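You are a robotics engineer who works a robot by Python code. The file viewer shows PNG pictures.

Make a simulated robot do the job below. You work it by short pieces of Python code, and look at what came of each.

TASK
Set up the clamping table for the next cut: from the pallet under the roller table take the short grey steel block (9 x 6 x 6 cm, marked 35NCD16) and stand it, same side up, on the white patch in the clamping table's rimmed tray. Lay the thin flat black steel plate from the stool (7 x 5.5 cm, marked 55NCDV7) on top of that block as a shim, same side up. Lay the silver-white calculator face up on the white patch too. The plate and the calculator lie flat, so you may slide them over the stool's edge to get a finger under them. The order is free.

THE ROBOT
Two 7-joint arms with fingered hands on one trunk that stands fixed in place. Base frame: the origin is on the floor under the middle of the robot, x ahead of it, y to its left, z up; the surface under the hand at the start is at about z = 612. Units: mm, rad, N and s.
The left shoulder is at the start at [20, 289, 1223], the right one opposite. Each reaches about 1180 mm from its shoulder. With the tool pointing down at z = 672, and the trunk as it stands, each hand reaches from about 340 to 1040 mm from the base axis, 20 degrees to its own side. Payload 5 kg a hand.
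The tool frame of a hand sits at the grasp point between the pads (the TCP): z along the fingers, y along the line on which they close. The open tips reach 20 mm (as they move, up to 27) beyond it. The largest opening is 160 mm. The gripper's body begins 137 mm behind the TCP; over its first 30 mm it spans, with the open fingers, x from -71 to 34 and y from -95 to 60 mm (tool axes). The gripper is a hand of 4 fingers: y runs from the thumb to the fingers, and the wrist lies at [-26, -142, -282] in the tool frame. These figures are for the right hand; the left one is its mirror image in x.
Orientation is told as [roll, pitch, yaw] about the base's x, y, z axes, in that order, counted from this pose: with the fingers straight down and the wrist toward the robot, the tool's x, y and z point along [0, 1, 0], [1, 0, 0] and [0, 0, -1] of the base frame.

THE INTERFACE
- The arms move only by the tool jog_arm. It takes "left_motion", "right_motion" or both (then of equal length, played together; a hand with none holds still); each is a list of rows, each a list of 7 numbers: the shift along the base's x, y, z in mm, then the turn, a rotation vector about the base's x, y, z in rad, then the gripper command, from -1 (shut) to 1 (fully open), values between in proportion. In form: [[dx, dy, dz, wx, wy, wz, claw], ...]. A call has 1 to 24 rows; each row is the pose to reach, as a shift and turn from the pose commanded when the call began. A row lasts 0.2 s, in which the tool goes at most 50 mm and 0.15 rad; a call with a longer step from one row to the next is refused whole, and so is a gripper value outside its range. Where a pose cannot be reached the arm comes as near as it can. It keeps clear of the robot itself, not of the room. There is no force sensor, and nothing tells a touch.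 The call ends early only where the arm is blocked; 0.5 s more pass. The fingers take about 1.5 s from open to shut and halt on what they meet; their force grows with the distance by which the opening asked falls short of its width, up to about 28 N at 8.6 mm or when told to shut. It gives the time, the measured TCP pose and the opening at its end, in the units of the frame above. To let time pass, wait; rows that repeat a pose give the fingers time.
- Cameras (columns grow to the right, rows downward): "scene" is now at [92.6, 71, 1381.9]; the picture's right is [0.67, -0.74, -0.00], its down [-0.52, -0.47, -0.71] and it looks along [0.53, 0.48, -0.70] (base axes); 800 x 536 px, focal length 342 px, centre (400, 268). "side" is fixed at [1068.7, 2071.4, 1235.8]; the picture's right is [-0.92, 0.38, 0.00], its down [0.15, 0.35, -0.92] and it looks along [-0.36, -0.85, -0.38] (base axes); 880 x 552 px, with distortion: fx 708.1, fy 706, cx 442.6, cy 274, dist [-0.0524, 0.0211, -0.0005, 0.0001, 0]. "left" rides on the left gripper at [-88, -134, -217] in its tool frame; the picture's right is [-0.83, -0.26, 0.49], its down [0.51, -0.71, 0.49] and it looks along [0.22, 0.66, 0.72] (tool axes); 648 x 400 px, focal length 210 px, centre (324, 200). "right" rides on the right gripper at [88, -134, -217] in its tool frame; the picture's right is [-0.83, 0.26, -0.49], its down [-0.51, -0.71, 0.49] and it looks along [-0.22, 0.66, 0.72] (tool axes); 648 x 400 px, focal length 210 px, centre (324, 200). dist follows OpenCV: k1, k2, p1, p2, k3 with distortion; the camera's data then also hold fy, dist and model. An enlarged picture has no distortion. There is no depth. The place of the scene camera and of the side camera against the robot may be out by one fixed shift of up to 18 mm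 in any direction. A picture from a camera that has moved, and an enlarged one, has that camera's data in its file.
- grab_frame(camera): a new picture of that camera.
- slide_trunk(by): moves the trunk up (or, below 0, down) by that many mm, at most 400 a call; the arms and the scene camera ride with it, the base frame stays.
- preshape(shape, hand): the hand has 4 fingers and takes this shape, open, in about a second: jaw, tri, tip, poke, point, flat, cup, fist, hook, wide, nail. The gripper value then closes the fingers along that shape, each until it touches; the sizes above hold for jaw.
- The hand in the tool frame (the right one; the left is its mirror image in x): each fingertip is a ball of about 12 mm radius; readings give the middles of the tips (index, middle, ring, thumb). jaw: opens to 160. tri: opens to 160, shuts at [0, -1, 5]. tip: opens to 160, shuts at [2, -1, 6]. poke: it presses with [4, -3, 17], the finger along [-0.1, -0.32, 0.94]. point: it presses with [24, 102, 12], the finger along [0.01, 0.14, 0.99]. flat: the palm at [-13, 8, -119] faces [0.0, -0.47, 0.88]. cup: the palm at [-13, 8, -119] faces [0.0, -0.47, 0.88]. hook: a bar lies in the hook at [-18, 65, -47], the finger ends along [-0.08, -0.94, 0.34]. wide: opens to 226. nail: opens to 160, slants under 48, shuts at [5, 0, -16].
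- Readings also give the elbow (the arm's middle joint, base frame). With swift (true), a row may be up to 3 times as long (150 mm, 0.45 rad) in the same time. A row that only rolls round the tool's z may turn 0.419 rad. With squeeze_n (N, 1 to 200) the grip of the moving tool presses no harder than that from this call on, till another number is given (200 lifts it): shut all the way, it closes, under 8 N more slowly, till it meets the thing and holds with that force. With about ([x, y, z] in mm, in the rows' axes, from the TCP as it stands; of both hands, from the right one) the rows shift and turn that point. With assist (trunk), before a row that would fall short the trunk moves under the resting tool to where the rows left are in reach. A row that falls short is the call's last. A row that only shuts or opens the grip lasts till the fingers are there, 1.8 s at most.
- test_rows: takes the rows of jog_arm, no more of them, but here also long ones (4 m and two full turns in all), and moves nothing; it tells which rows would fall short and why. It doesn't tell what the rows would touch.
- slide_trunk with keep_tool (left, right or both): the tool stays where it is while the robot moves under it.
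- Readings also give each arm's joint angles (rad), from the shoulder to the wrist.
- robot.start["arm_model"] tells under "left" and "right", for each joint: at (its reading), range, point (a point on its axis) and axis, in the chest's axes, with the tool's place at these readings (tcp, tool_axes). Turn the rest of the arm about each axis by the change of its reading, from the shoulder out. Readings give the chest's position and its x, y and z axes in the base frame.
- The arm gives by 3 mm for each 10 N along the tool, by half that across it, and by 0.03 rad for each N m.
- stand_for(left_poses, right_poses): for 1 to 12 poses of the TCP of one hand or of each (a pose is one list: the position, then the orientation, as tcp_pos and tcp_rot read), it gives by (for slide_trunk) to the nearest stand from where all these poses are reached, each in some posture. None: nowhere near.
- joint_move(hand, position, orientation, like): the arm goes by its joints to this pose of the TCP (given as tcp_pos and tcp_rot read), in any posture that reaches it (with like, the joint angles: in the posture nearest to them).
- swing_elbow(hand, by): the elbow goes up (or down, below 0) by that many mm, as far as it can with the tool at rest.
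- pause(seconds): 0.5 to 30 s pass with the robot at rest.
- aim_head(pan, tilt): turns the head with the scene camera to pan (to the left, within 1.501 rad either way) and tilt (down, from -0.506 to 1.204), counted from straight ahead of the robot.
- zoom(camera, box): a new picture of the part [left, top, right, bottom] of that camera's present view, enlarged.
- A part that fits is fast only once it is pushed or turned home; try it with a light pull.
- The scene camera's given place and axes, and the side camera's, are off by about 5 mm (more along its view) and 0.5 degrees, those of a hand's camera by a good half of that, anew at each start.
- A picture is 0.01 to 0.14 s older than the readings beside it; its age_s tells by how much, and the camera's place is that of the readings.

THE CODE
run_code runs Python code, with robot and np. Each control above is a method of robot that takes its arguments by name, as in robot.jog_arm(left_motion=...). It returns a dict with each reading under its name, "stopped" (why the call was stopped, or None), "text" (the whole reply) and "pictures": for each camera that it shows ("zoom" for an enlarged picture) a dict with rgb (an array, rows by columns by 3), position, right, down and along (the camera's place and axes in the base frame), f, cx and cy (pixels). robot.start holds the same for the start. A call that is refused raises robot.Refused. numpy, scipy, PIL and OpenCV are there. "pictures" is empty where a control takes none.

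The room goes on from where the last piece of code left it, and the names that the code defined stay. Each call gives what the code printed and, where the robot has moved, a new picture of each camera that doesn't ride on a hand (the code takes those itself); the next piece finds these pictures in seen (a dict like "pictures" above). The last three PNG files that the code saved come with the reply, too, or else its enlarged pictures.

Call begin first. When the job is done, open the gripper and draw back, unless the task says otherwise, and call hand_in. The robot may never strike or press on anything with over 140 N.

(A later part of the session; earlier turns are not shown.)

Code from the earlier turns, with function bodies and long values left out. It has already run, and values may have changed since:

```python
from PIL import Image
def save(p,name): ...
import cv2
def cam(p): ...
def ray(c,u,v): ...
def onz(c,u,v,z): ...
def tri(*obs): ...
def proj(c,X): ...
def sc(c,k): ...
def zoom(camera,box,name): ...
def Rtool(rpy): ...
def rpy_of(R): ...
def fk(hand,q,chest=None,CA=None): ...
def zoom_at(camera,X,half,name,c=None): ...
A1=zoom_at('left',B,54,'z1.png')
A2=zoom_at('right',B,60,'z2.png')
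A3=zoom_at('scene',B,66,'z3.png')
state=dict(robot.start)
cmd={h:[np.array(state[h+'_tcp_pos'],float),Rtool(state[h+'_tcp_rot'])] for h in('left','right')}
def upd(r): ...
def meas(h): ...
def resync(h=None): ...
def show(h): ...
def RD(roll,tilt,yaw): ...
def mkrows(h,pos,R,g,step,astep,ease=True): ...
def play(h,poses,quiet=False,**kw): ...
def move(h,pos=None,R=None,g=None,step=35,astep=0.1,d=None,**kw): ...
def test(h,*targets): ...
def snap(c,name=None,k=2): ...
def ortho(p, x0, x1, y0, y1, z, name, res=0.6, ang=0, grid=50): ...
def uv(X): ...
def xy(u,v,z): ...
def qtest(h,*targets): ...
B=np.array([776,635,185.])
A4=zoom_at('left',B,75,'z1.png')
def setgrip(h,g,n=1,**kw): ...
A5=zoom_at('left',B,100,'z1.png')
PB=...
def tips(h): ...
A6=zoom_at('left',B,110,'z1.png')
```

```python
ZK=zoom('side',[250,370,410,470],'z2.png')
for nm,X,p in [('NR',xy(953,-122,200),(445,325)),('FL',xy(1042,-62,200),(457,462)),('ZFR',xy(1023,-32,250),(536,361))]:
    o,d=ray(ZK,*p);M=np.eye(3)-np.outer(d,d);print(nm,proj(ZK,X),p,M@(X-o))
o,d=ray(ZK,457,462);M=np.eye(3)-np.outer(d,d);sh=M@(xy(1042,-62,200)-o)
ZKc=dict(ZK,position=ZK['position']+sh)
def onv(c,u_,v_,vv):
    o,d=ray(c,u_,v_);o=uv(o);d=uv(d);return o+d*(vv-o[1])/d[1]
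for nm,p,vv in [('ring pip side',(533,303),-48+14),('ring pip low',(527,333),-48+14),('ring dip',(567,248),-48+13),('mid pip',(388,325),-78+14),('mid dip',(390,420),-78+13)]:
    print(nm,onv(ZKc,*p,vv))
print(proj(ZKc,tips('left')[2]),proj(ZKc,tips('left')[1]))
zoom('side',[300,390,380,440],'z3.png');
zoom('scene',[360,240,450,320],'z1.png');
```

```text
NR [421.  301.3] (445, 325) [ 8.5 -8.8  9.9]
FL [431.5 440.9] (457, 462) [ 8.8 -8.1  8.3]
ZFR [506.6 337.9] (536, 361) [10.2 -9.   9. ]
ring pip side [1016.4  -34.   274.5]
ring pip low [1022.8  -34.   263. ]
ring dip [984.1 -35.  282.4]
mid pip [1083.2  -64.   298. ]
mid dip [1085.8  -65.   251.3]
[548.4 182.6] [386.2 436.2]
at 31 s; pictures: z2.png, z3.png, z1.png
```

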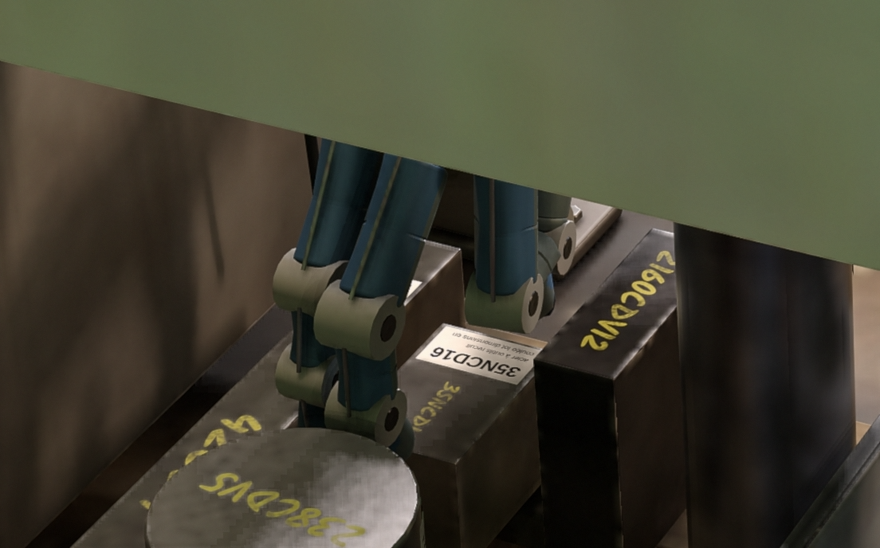

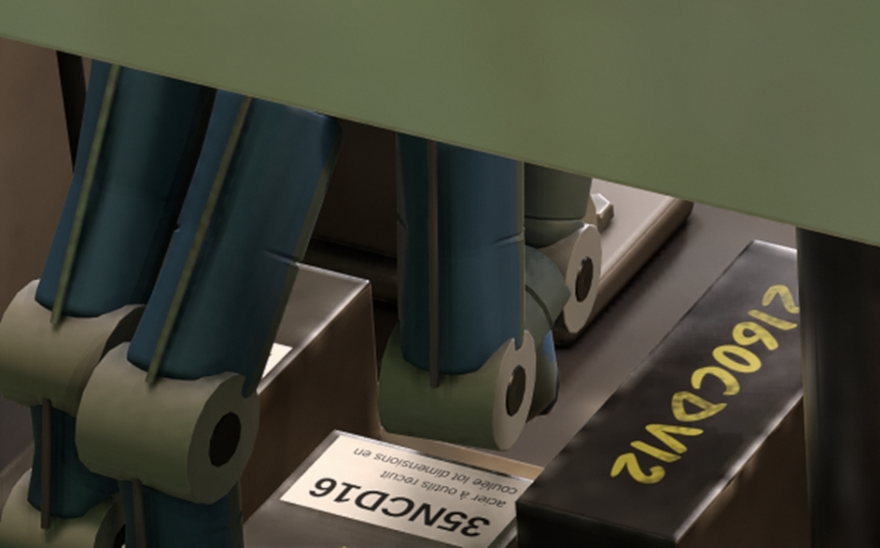

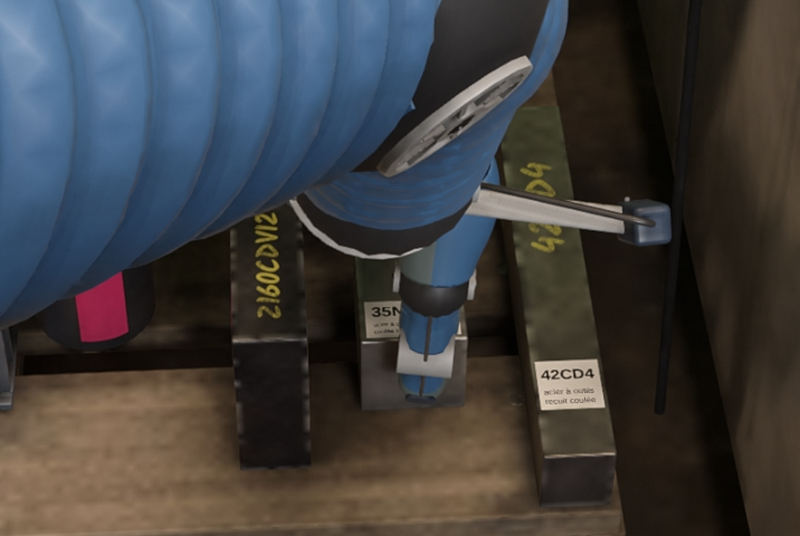

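```python
RG=RD(2.5,9,44.5)
print(qtest('left',(xy(997,-93,177),RG)))
move('left',xy(997,-93,200),RG,step=10)
move('left',xy(997,-93,178),RG,step=8)
print(uv(meas('left')[0]));print(np.array([uv(t) for t in tips('left')]))
A7=zoom_at('left',B,130,'z1.png')
zoom('side',[290,390,390,455],'z2.png');
zoom('scene',[360,240,450,320],'z3.png');
```

```text
every row is in reach
left t 32.9 pos [776.7, 630.6, 199.2] rpy° [ 2.3 -8.9 44.6] w 119.3 elbow [367.8, 323.1, 714.8] q [0.895, -0.007, -1.412, 0.578, 1.382, -0.148, 0.497] stopped None
left t 34.6 pos [776.6, 630.1, 176.8] rpy° [ 2.6 -9.2 44.5] w 119.3 elbow [342.6, 361.9, 697.6] q [0.803, 0.082, -1.721, 0.375, 1.223, -0.237, 0.976] stopped None
[995.6 -94.9 176.8]
[[1067.  -109.3  182.4]
 [1067.6  -78.5  183.4]
 [ 970.5  -53.5  262.3]
 [ 924.3  -95.3  160.5]]
at 35 s; pictures: scene, side, z1.png, z2.png, z3.png
```

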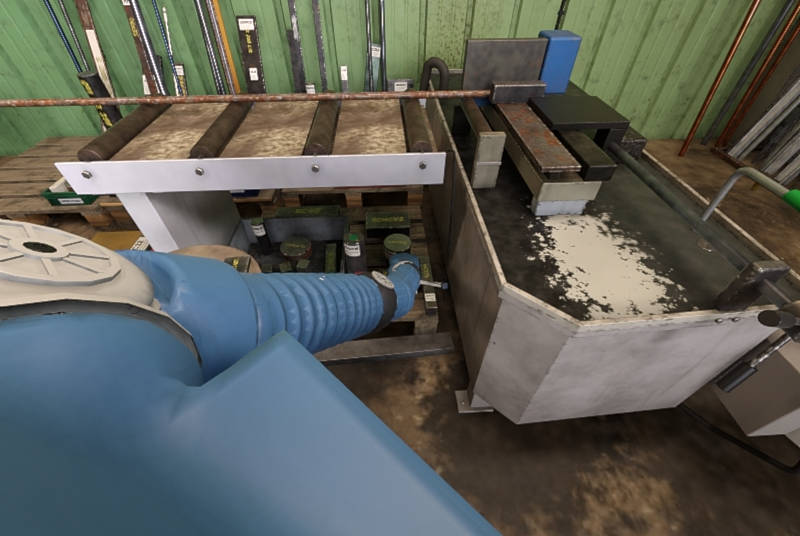

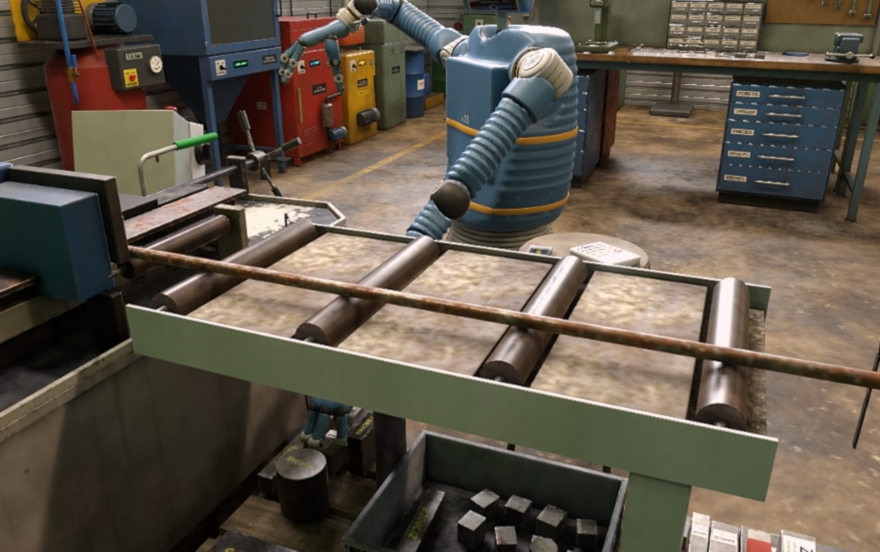

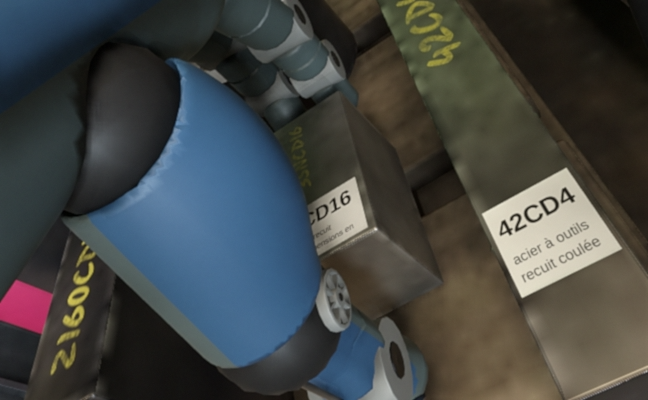

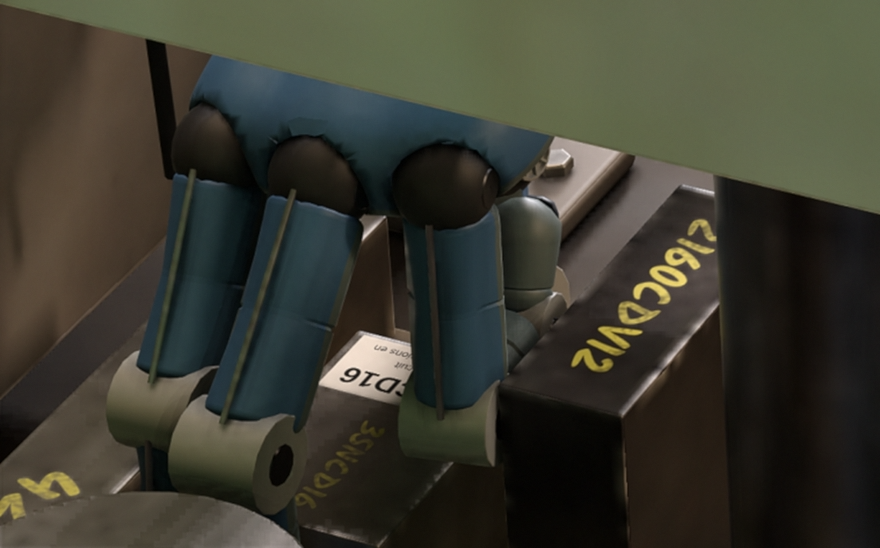

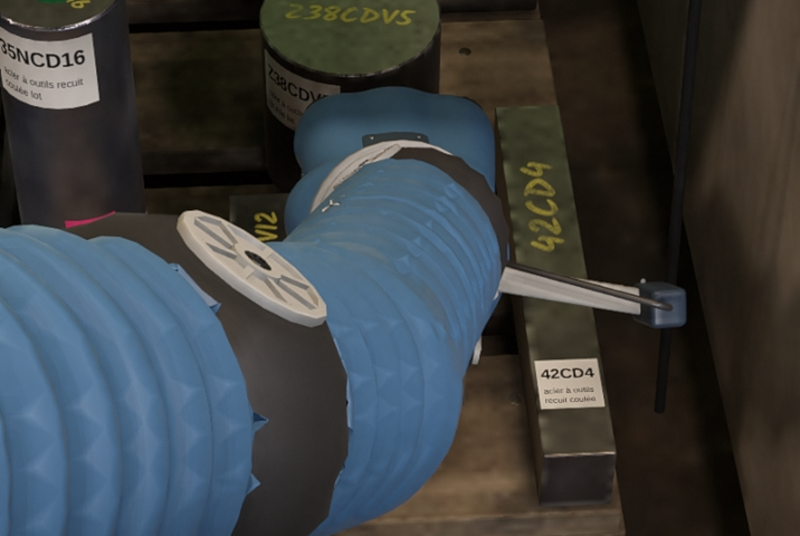

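```python
move('left',d=xy(1,1.5,0))
setgrip('left',-1)
setgrip('left',-1,n=3)
show('left');print(np.array([uv(t) for t in tips('left')]))
A8=zoom_at('left',B,130,'z1.png')
move('left',d=[0,0,30],step=6)
print(state['left_fingertips']);print(np.array([uv(t) for t in tips('left')]))
A9=zoom_at('left',B+[0,0,25],130,'z2.png')
zoom('side',[290,390,390,455],'z3.png');
```

```text
left t 35.2 pos [775.4, 632.7, 176.8] rpy° [ 2.9 -9.2 44.3] w 119.3 elbow [342.3, 363.3, 693.5] q [0.801, 0.089, -1.74, 0.363, 1.213, -0.243, 1.004] stopped None
g -1 w 85.5 [[-16.0, 57.3, 7.3], [14.9, 57.9, 5.5], [44.9, -9.5, -99.0], [-0.5, -52.2, 5.3]] None
g -1 w 85.4 [[-16.0, 57.3, 7.3], [14.9, 57.9, 5.5], [45.7, -7.2, -103.2], [-0.5, -52.2, 5.3]] None
left t 38.6 pos [776.5, 632.7, 175.9] rpy° [ 2.5 -9.  44.4] w 85.4 elbow [342.3, 365.3, 693.5] q [0.803, 0.099, -1.73, 0.351, 1.218, -0.241, 0.995] stopped None
[[1055.1 -108.7  177. ]
 [1055.3  -78.   180.2]
 [ 973.8  -51.8  278.6]
 [ 946.6  -93.2  162.5]]
left t 41.5 pos [774.7, 634.2, 213.6] rpy° [ 2.5 -9.1 44.7] w 73.3 elbow [374.8, 310.5, 728.6] q [0.93, -0.028, -1.337, 0.641, 1.511, -0.124, 0.286] stopped None
[[-14.9, 48.7, 6.3], [14.7, 53.8, 6.6], [45.7, -6.9, -103.3], [1.3, -47.5, 4.2]]
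[[1046.3 -105.1  214.5]
 [1051.1  -75.4  216.2]
 [ 973.4  -49.5  316.3]
 [ 950.8  -89.4  202. ]]
at 41 s; pictures: scene, side, z1.png, z2.png, z3.png
```

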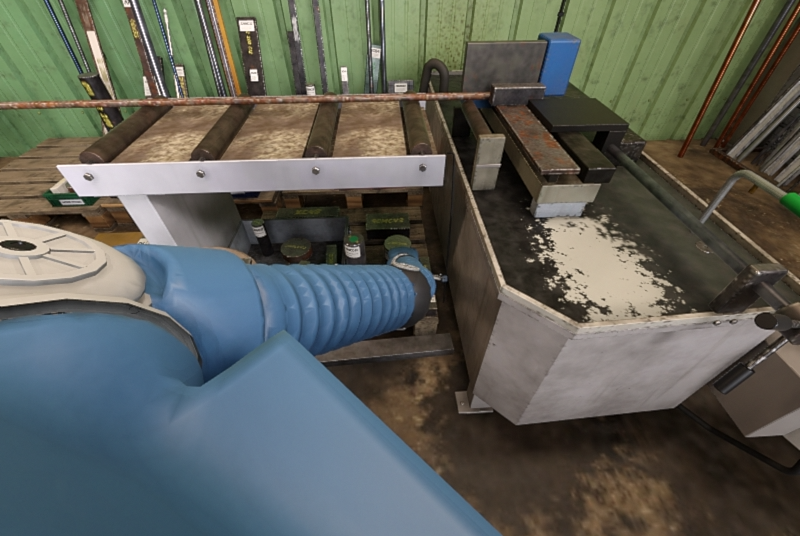

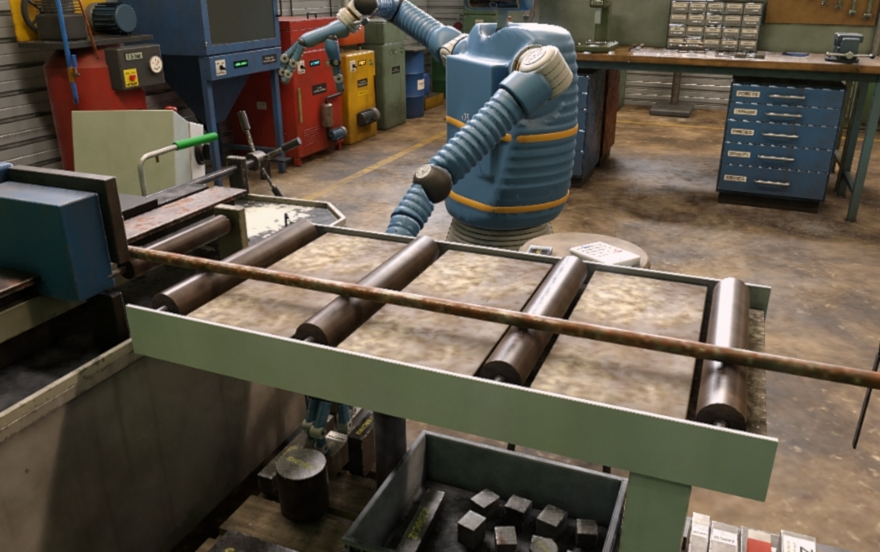

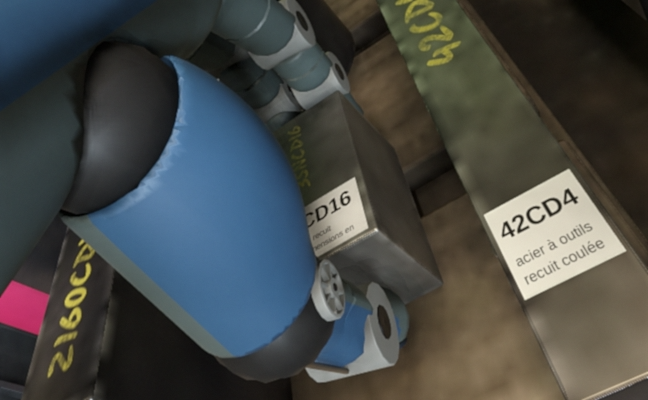

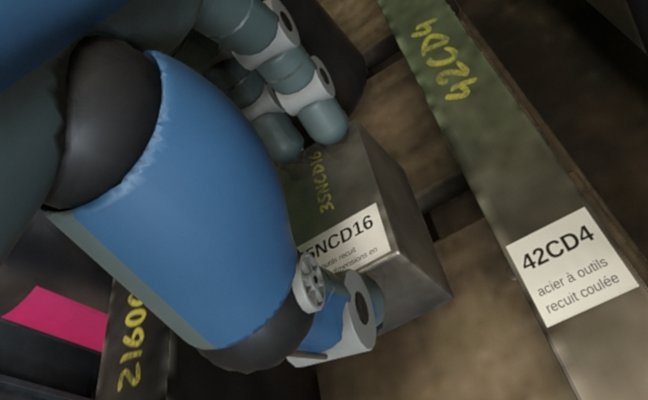

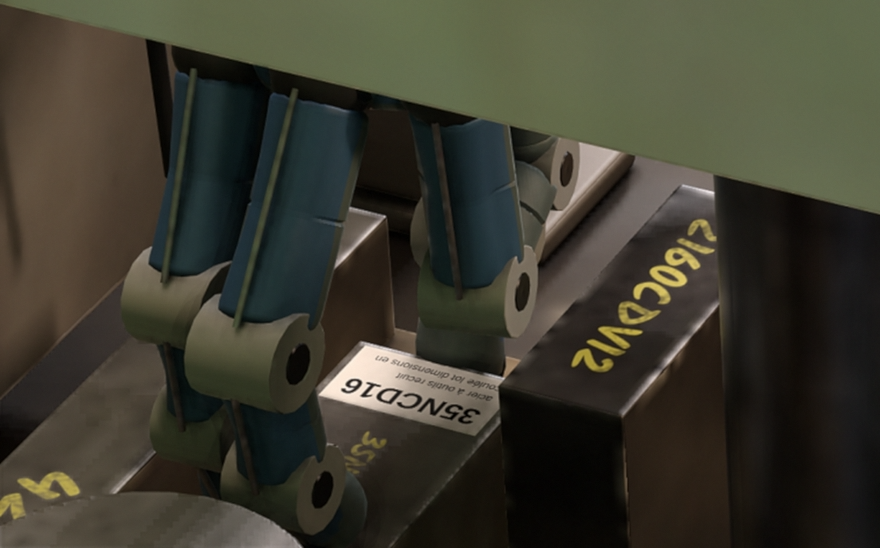

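```python
def flex(h='left'):
    P,Rt,pts=fk(h,state[h+'_joint angles'],np.array(state['chest position']),state['chest axes'])
    return meas(h)[0]-P
print(state['chest position'],state['chest axes'],state['trunk travel left (down, up)'],flex(),cmd['left'][0])
setgrip('left',0.5)
show('left');print(state['chest position'],flex())
A10=zoom_at('left',B,130,'z2.png')
ZK2=zoom('side',[290,390,390,455],'z3.png');
```

```text
[5.9, -0.3, 1004.1] [[1.0, 0.0001, -0.0064], [-0.0001, 1.0, 0.0006], [0.0064, -0.0006, 1.0]] [-6.0, 684.0] [  3.5   1.6 -10.6] [776.  634.2 208. ]
g 0.5 w 119.8 [[-14.5, 72.0, 6.0], [14.8, 73.1, 6.2], [45.4, -11.8, -87.1], [-0.2, -74.0, 4.8]] None
left t 43.9 pos [775.6, 632.3, 208.2] rpy° [ 2.5 -8.9 44.6] w 119.8 elbow [366.7, 318.5, 719.3] q [0.899, -0.01, -1.407, 0.592, 1.45, -0.145, 0.422] stopped None
[5.9, -0.3, 1004.1] [ 3.1  0.7 -8.9]
at 44 s; pictures: scene, side, z2.png, z3.png
```

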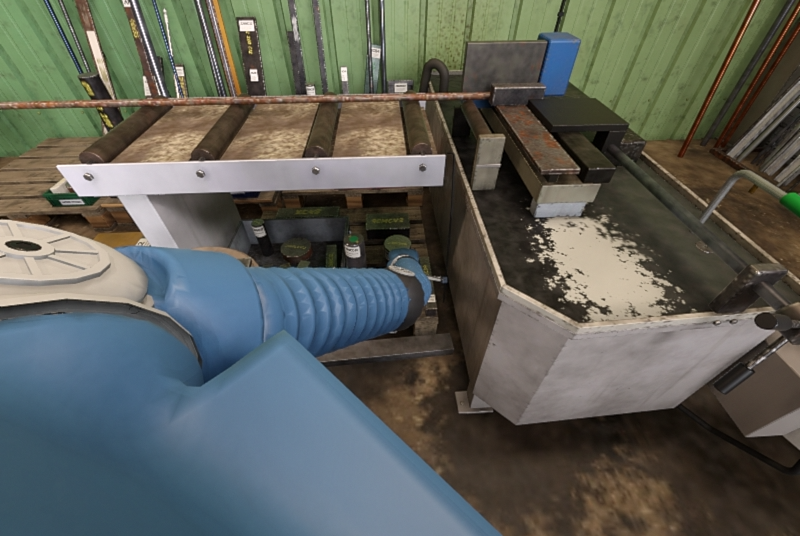

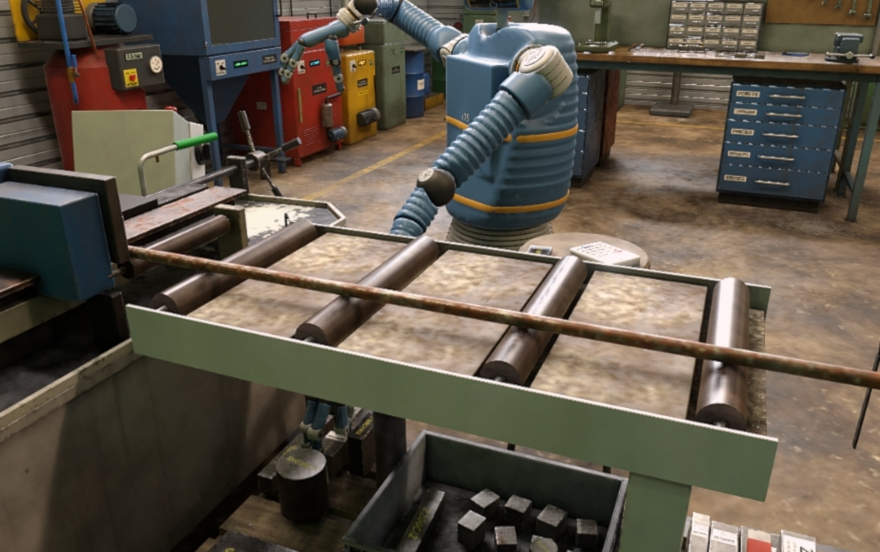

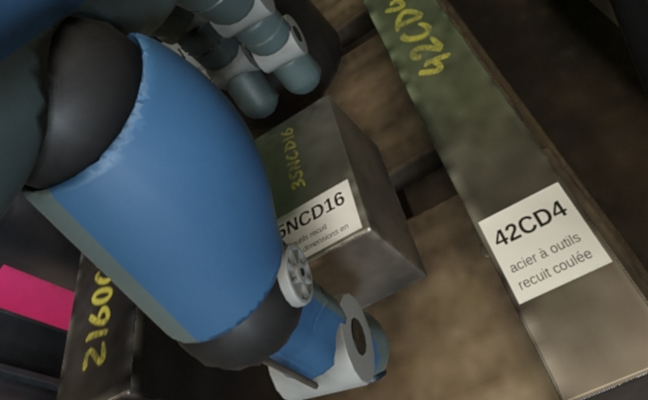

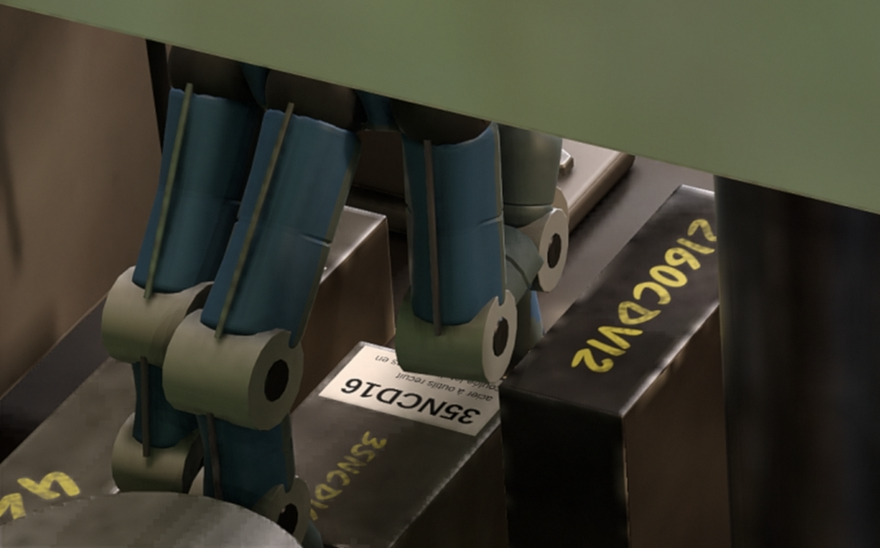

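```python
for k,p,z in [('FR',(329,95),200),('NR',(369,227),200),('NRb',(426,275),140),('NLb?',(362,307),140)]: print(k,uv(onz(A10,*p,z)))
print(qtest('left',(xy(1000,-91,176),RG)))
move('left',xy(1000,-91,176),RG,step=8)
def rep(h='left'):
    print('tcp',uv(meas(h)[0]),'cmd',uv(cmd[h][0]),'rpy',np.degrees(state[h+'_tcp_rot']),'flex',flex(h),'w',state[h+'_grip_width'],'chest',state['chest position'],'\n    tips',state[h+'_fingertips'])
rep()
setgrip('left',-1,squeeze_n=200);setgrip('left',-1,n=5);rep()
def zarr(camera,box): return robot.zoom(camera=camera,box=[float(b) for b in box])['pictures']['zoom']
ims=[]
def both():
    c=cam(robot.grab_frame(camera='left')['pictures']['left'])
    a=zarr('left',[300,200,462,350])['rgb'];b=zarr('side',[300,405,380,455])['rgb']
    ims.append(np.hstack([a,cv2.resize(b,(642,400))]))
both()
for i in range(3):
    move('left',d=[0,0,4],step=2,quiet=True);rep();both()
Image.fromarray(np.vstack(ims[:2])).save('z1.png');Image.fromarray(np.vstack(ims[2:])).save('z2.png')
```

```text
FR [1050.4 -116.8  200. ]
NR [ 961.5 -116.3  200. ]
NRb [ 960.2 -116.5  140. ]
NLb? [959.9 -77.2 140. ]
left hand would fall short: row 1 (row 1: the arm is stretched; short by 4.0 mm and 0.0 rad; no clear posture reaches the last pose from here; with assist the robot looks for a place from which the rows are in reach)
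left t 47.5 pos [776.7, 634.3, 179.4] rpy° [ 3.2 -9.2 43.8] w 119.8 elbow [336.1, 402.9, 707.7] q [0.747, 0.206, -2.51, 0.199, 1.761, -0.356, 1.237] stopped None
tcp [998.6 -92.  179.4] cmd [1000.  -91.  176.] rpy [ 3.2 -9.2 43.8] flex [ 2.5  3.  -9.1] w 119.8 chest [5.8, -0.3, 1004.1] 
    tips [[-14.5, 72.0, 6.0], [14.8, 73.1, 6.2], [45.0, -11.5, -86.4], [-0.2, -74.0, 4.8]]
g -1 w 87.6 [[-15.4, 61.1, 6.4], [15.4, 60.4, 6.0], [45.1, -10.2, -92.6], [-1.5, -50.0, 4.8]] None
g -1 w 86.7 [[-15.4, 61.1, 6.4], [15.4, 60.4, 6.0], [45.9, -7.3, -103.4], [-0.1, -49.9, 5.0]] None
tcp [998.5 -92.8 178. ] cmd [1000.  -91.  176.] rpy [ 2.6 -8.8 43.9] flex [  2.8   0.8 -10.9] w 86.7 chest [5.8, -0.1, 1004.1] 
    tips [[-15.4, 61.1, 6.4], [15.4, 60.4, 6.0], [45.9, -7.3, -103.4], [-0.1, -49.9, 5.0]]
tcp [998.6 -92.9 178.1] cmd [1000.  -91.  180.] rpy [ 2.6 -8.4 44.2] flex [ 4.1  0.8 -9.6] w 86.9 chest [6.1, 0.2, 1004.1] 
    tips [[-15.4, 61.1, 6.4], [15.4, 60.4, 6.0], [45.9, -7.3, -103.4], [-0.1, -49.9, 5.0]]
tcp [996.6 -93.4 178.4] cmd [1000.  -91.  184.] rpy [ 2.7 -8.5 44. ] flex [ 4.4  0.4 -9.2] w 86.2 chest [6.9, 0.2, 1004.1] 
    tips [[-15.4, 61.1, 6.4], [15.4, 60.4, 6.0], [45.9, -7.3, -103.4], [-0.1, -49.9, 5.0]]
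tcp [994.  -91.  179.1] cmd [1000.  -91.  188.] rpy [ 2.6 -8.  43.9] flex [ 2.8  2.7 -9.1] w 86.0 chest [7.4, 0.5, 1003.7] 
    tips [[-15.4, 61.1, 6.4], [15.4, 60.4, 6.0], [45.9, -7.3, -103.4], [-0.1, -49.9, 5.0]]
at 55 s; pictures: scene, side, z1.png, z2.png
```

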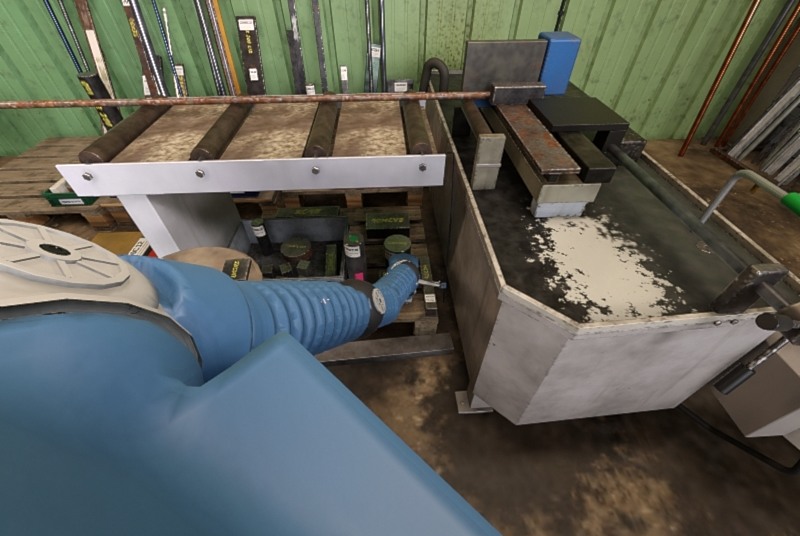

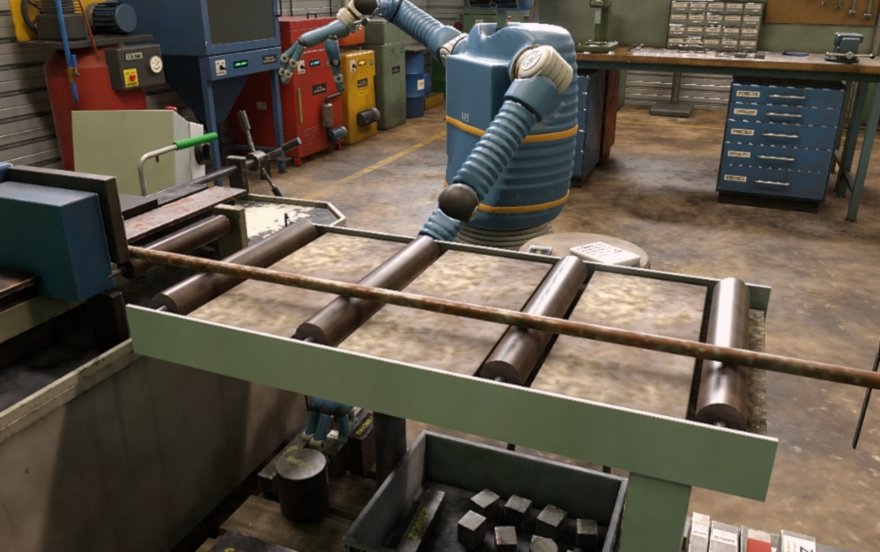

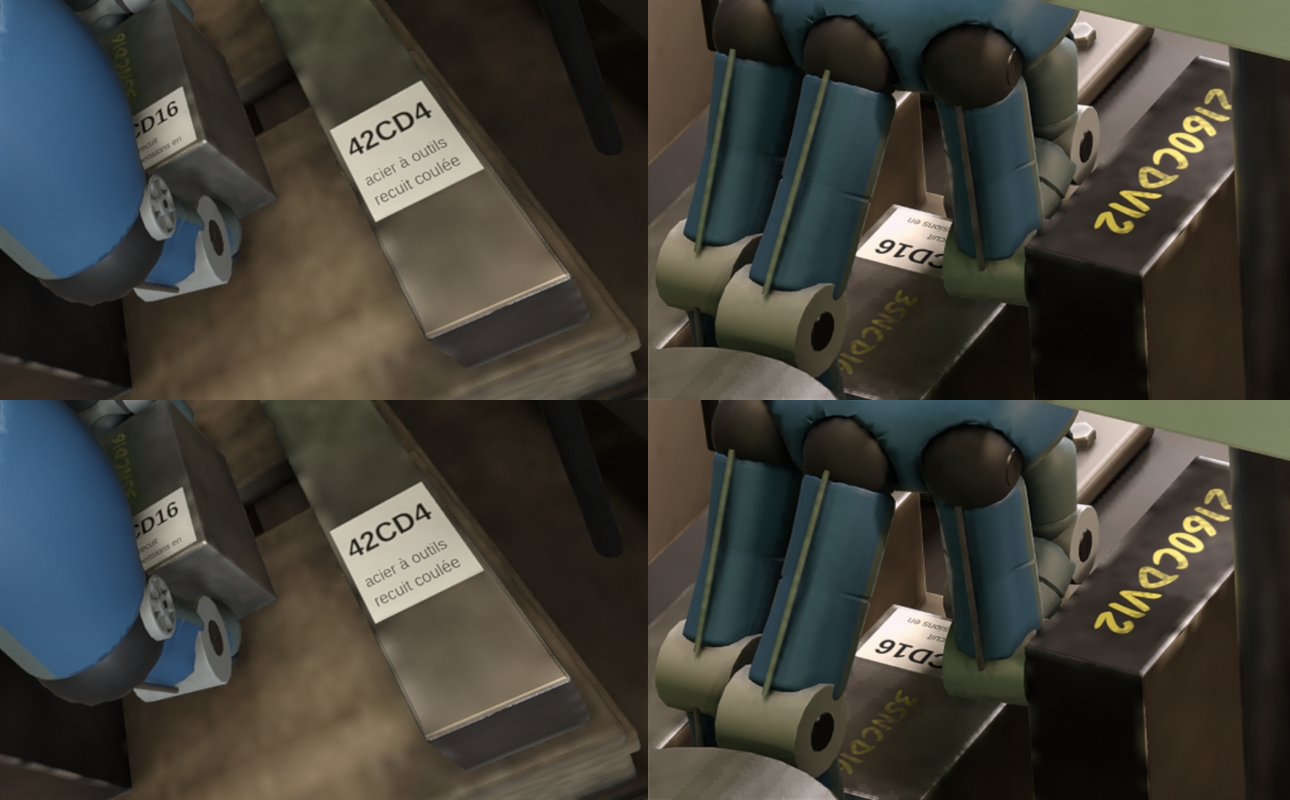

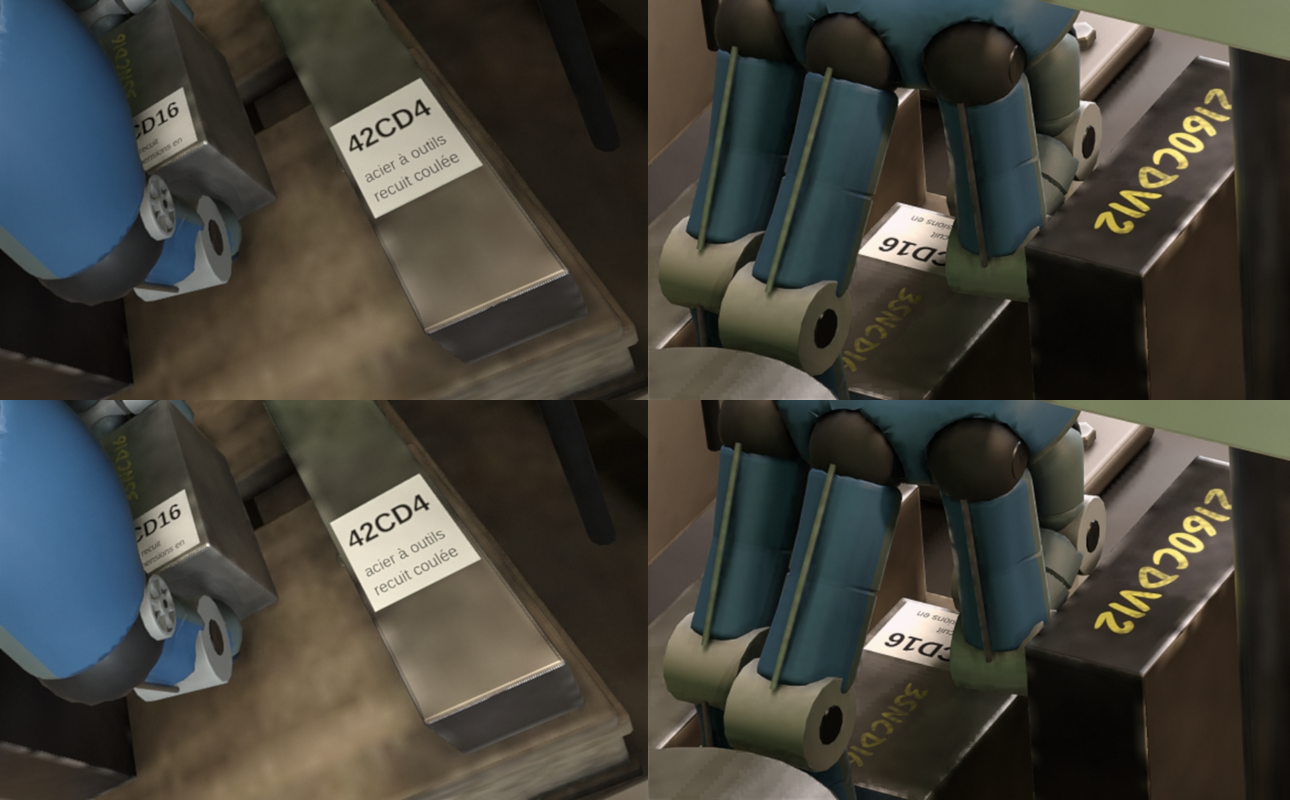

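```python
ims=[]
for i in range(4):
    move('left',d=[0,0,3],step=1.5,quiet=True);rep();both()
show('left')
Image.fromarray(np.vstack(ims[:2])).save('z1.png');Image.fromarray(np.vstack(ims[2:])).save('z2.png')
```

```text
tcp [992.3 -90.3 180.8] cmd [1000.  -91.  191.] rpy [ 2.8 -7.8 43.8] flex [ -0.3   1.3 -11.2] w 85.7 chest [8.7, 1.3, 1003.9] 
    tips [[-15.4, 61.1, 6.4], [16.3, 59.6, 6.1], [45.9, -7.3, -103.4], [-0.1, -49.9, 5.0]]
tcp [992.3 -91.4 183.3] cmd [1000.  -91.  194.] rpy [ 2.7 -7.7 44. ] flex [ 2.2 -0.1 -9.3] w 85.6 chest [8.8, 1.4, 1003.9] 
    tips [[-15.4, 61.1, 6.4], [17.1, 60.3, 6.9], [45.9, -7.3, -103.4], [-0.1, -49.9, 5.0]]
tcp [991.2 -92.6 184.2] cmd [1000.  -91.  197.] rpy [ 2.6 -7.7 44.1] flex [  2.5  -0.7 -10.7] w 85.2 chest [8.8, 1.4, 1003.9] 
    tips [[-15.4, 60.0, 6.8], [17.1, 60.3, 6.9], [45.9, -7.3, -103.4], [-0.1, -49.9, 5.0]]
tcp [990.9 -91.3 186.5] cmd [1000.  -91.  200.] rpy [ 2.6 -7.7 44.1] flex [  1.6   1.1 -10. ] w 85.1 chest [8.8, 1.4, 1003.9] 
    tips [[-15.4, 60.0, 6.8], [17.1, 60.3, 6.9], [45.9, -7.3, -103.4], [-0.1, -49.9, 5.0]]
left t 57.8 pos [770.8, 629.4, 186.5] rpy° [ 2.6 -7.7 44.1] w 85.1 elbow [323.8, 349.0, 680.0] q [0.705, 0.072, -2.149, 0.49, 1.941, -0.351, 0.682] stopped None
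at 58 s; pictures: scene, side, z1.png, z2.png
```

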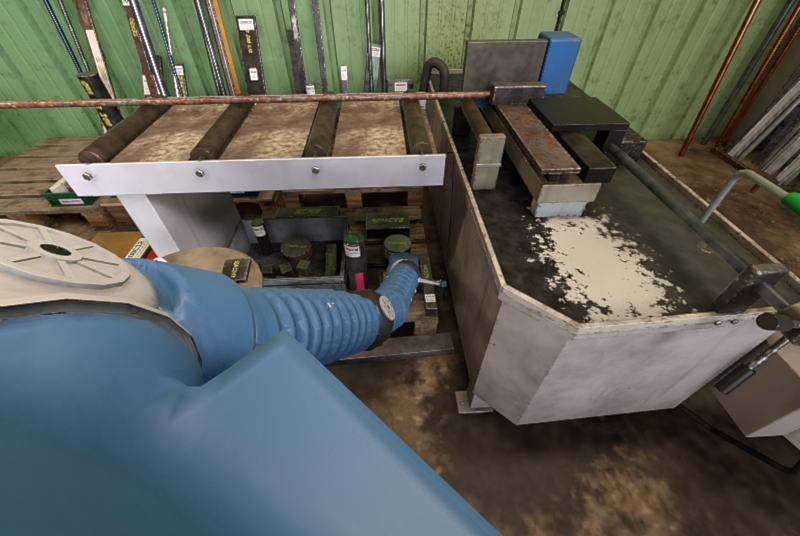

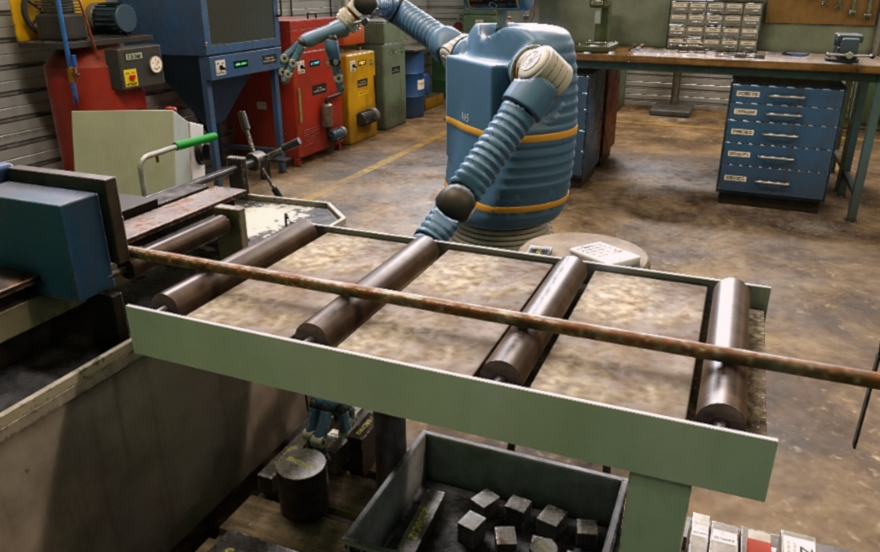

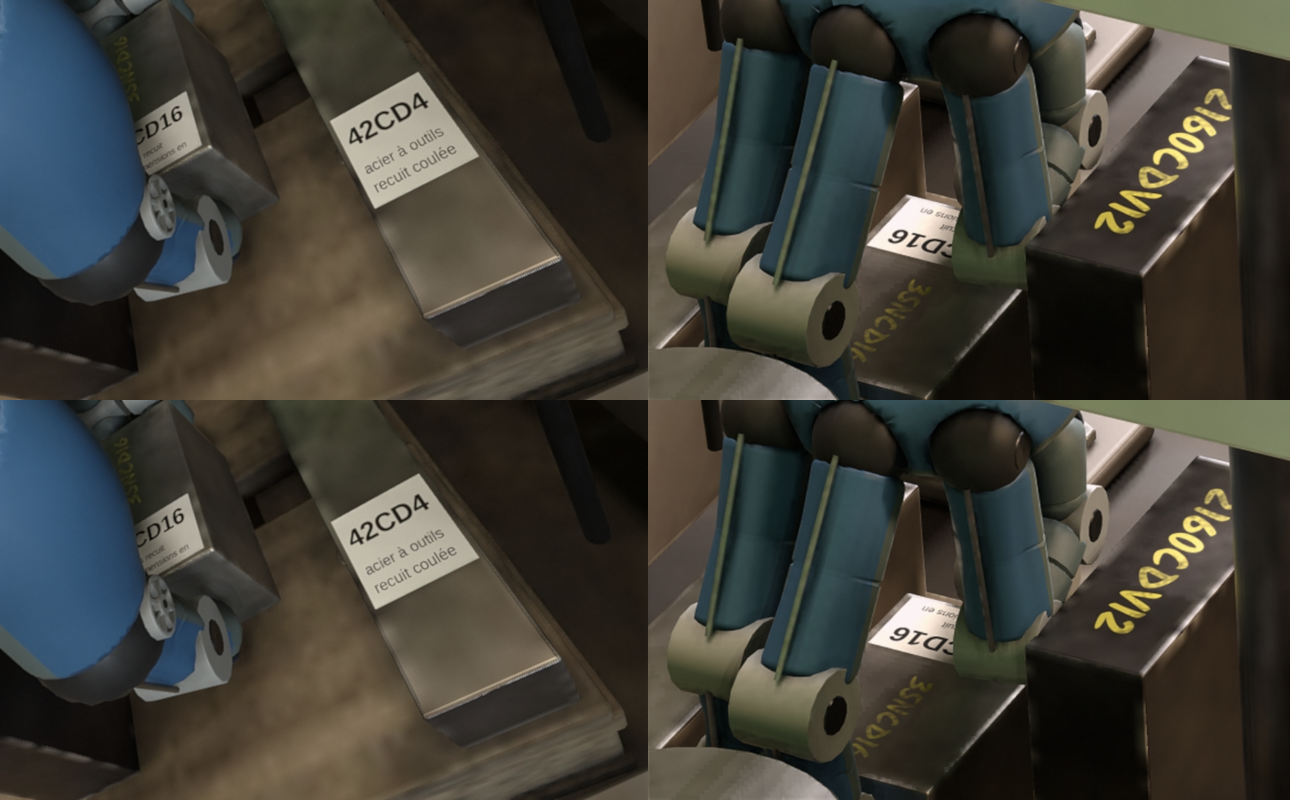

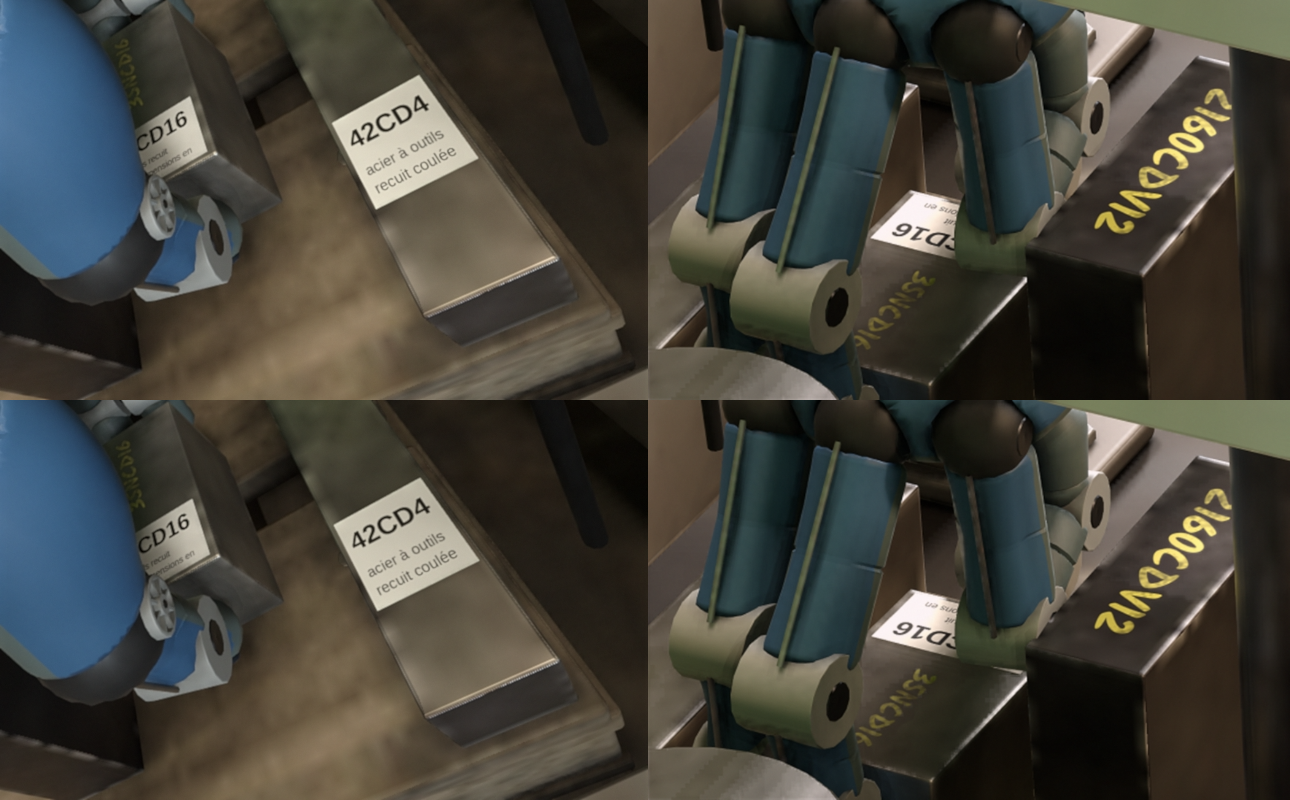

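```python
ims=[]
upd(robot.pause(seconds=4));rep();both()
for i in range(3):
    move('left',d=[0,0,3],step=1,quiet=True);rep();both()
show('left')
Image.fromarray(np.vstack(ims[:2])).save('z1.png');Image.fromarray(np.vstack(ims[2:])).save('z2.png')
```

```text
tcp [992.8 -92.8 187. ] cmd [1000.  -91.  200.] rpy [ 2.6 -7.7 44.2] flex [  3.5   1.4 -10.5] w 85.1 chest [8.8, 1.4, 1003.9] 
    tips [[-15.4, 60.0, 6.8], [17.1, 60.3, 6.9], [45.9, -7.3, -103.4], [-0.1, -49.9, 5.0]]
tcp [991.8 -91.9 188.1] cmd [1000.  -91.  203.] rpy [ 2.5 -7.7 44.1] flex [  3.3   2.  -10.6] w 85.2 chest [8.8, 1.4, 1003.9] 
    tips [[-15.4, 60.0, 6.8], [17.1, 60.3, 6.9], [45.9, -7.3, -103.4], [-0.1, -49.9, 5.0]]
tcp [991.6 -91.9 192.8] cmd [1000.  -91.  206.] rpy [ 2.5 -7.8 44.1] flex [  2.4   1.4 -10. ] w 84.8 chest [8.6, 1.3, 1004.0] 
    tips [[-15.4, 60.0, 6.8], [17.1, 60.3, 6.9], [45.9, -7.3, -103.4], [-0.1, -49.9, 5.0]]
tcp [992.7 -90.5 197.8] cmd [1000.  -91.  209.] rpy [ 2.5 -7.8 44.2] flex [ 3.   1.9 -9.2] w 84.8 chest [8.5, 1.1, 1004.0] 
    tips [[-15.4, 60.0, 6.8], [17.1, 60.3, 6.9], [45.9, -7.3, -103.4], [-0.7, -50.4, 5.4]]
left t 65.2 pos [771.5, 631.2, 197.8] rpy° [ 2.5 -7.8 44.2] w 84.8 elbow [320.3, 335.8, 674.0] q [0.7, 0.037, -2.115, 0.572, 2.025, -0.368, 0.557] stopped None
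at 65 s; pictures: scene, side, z1.png, z2.png
```

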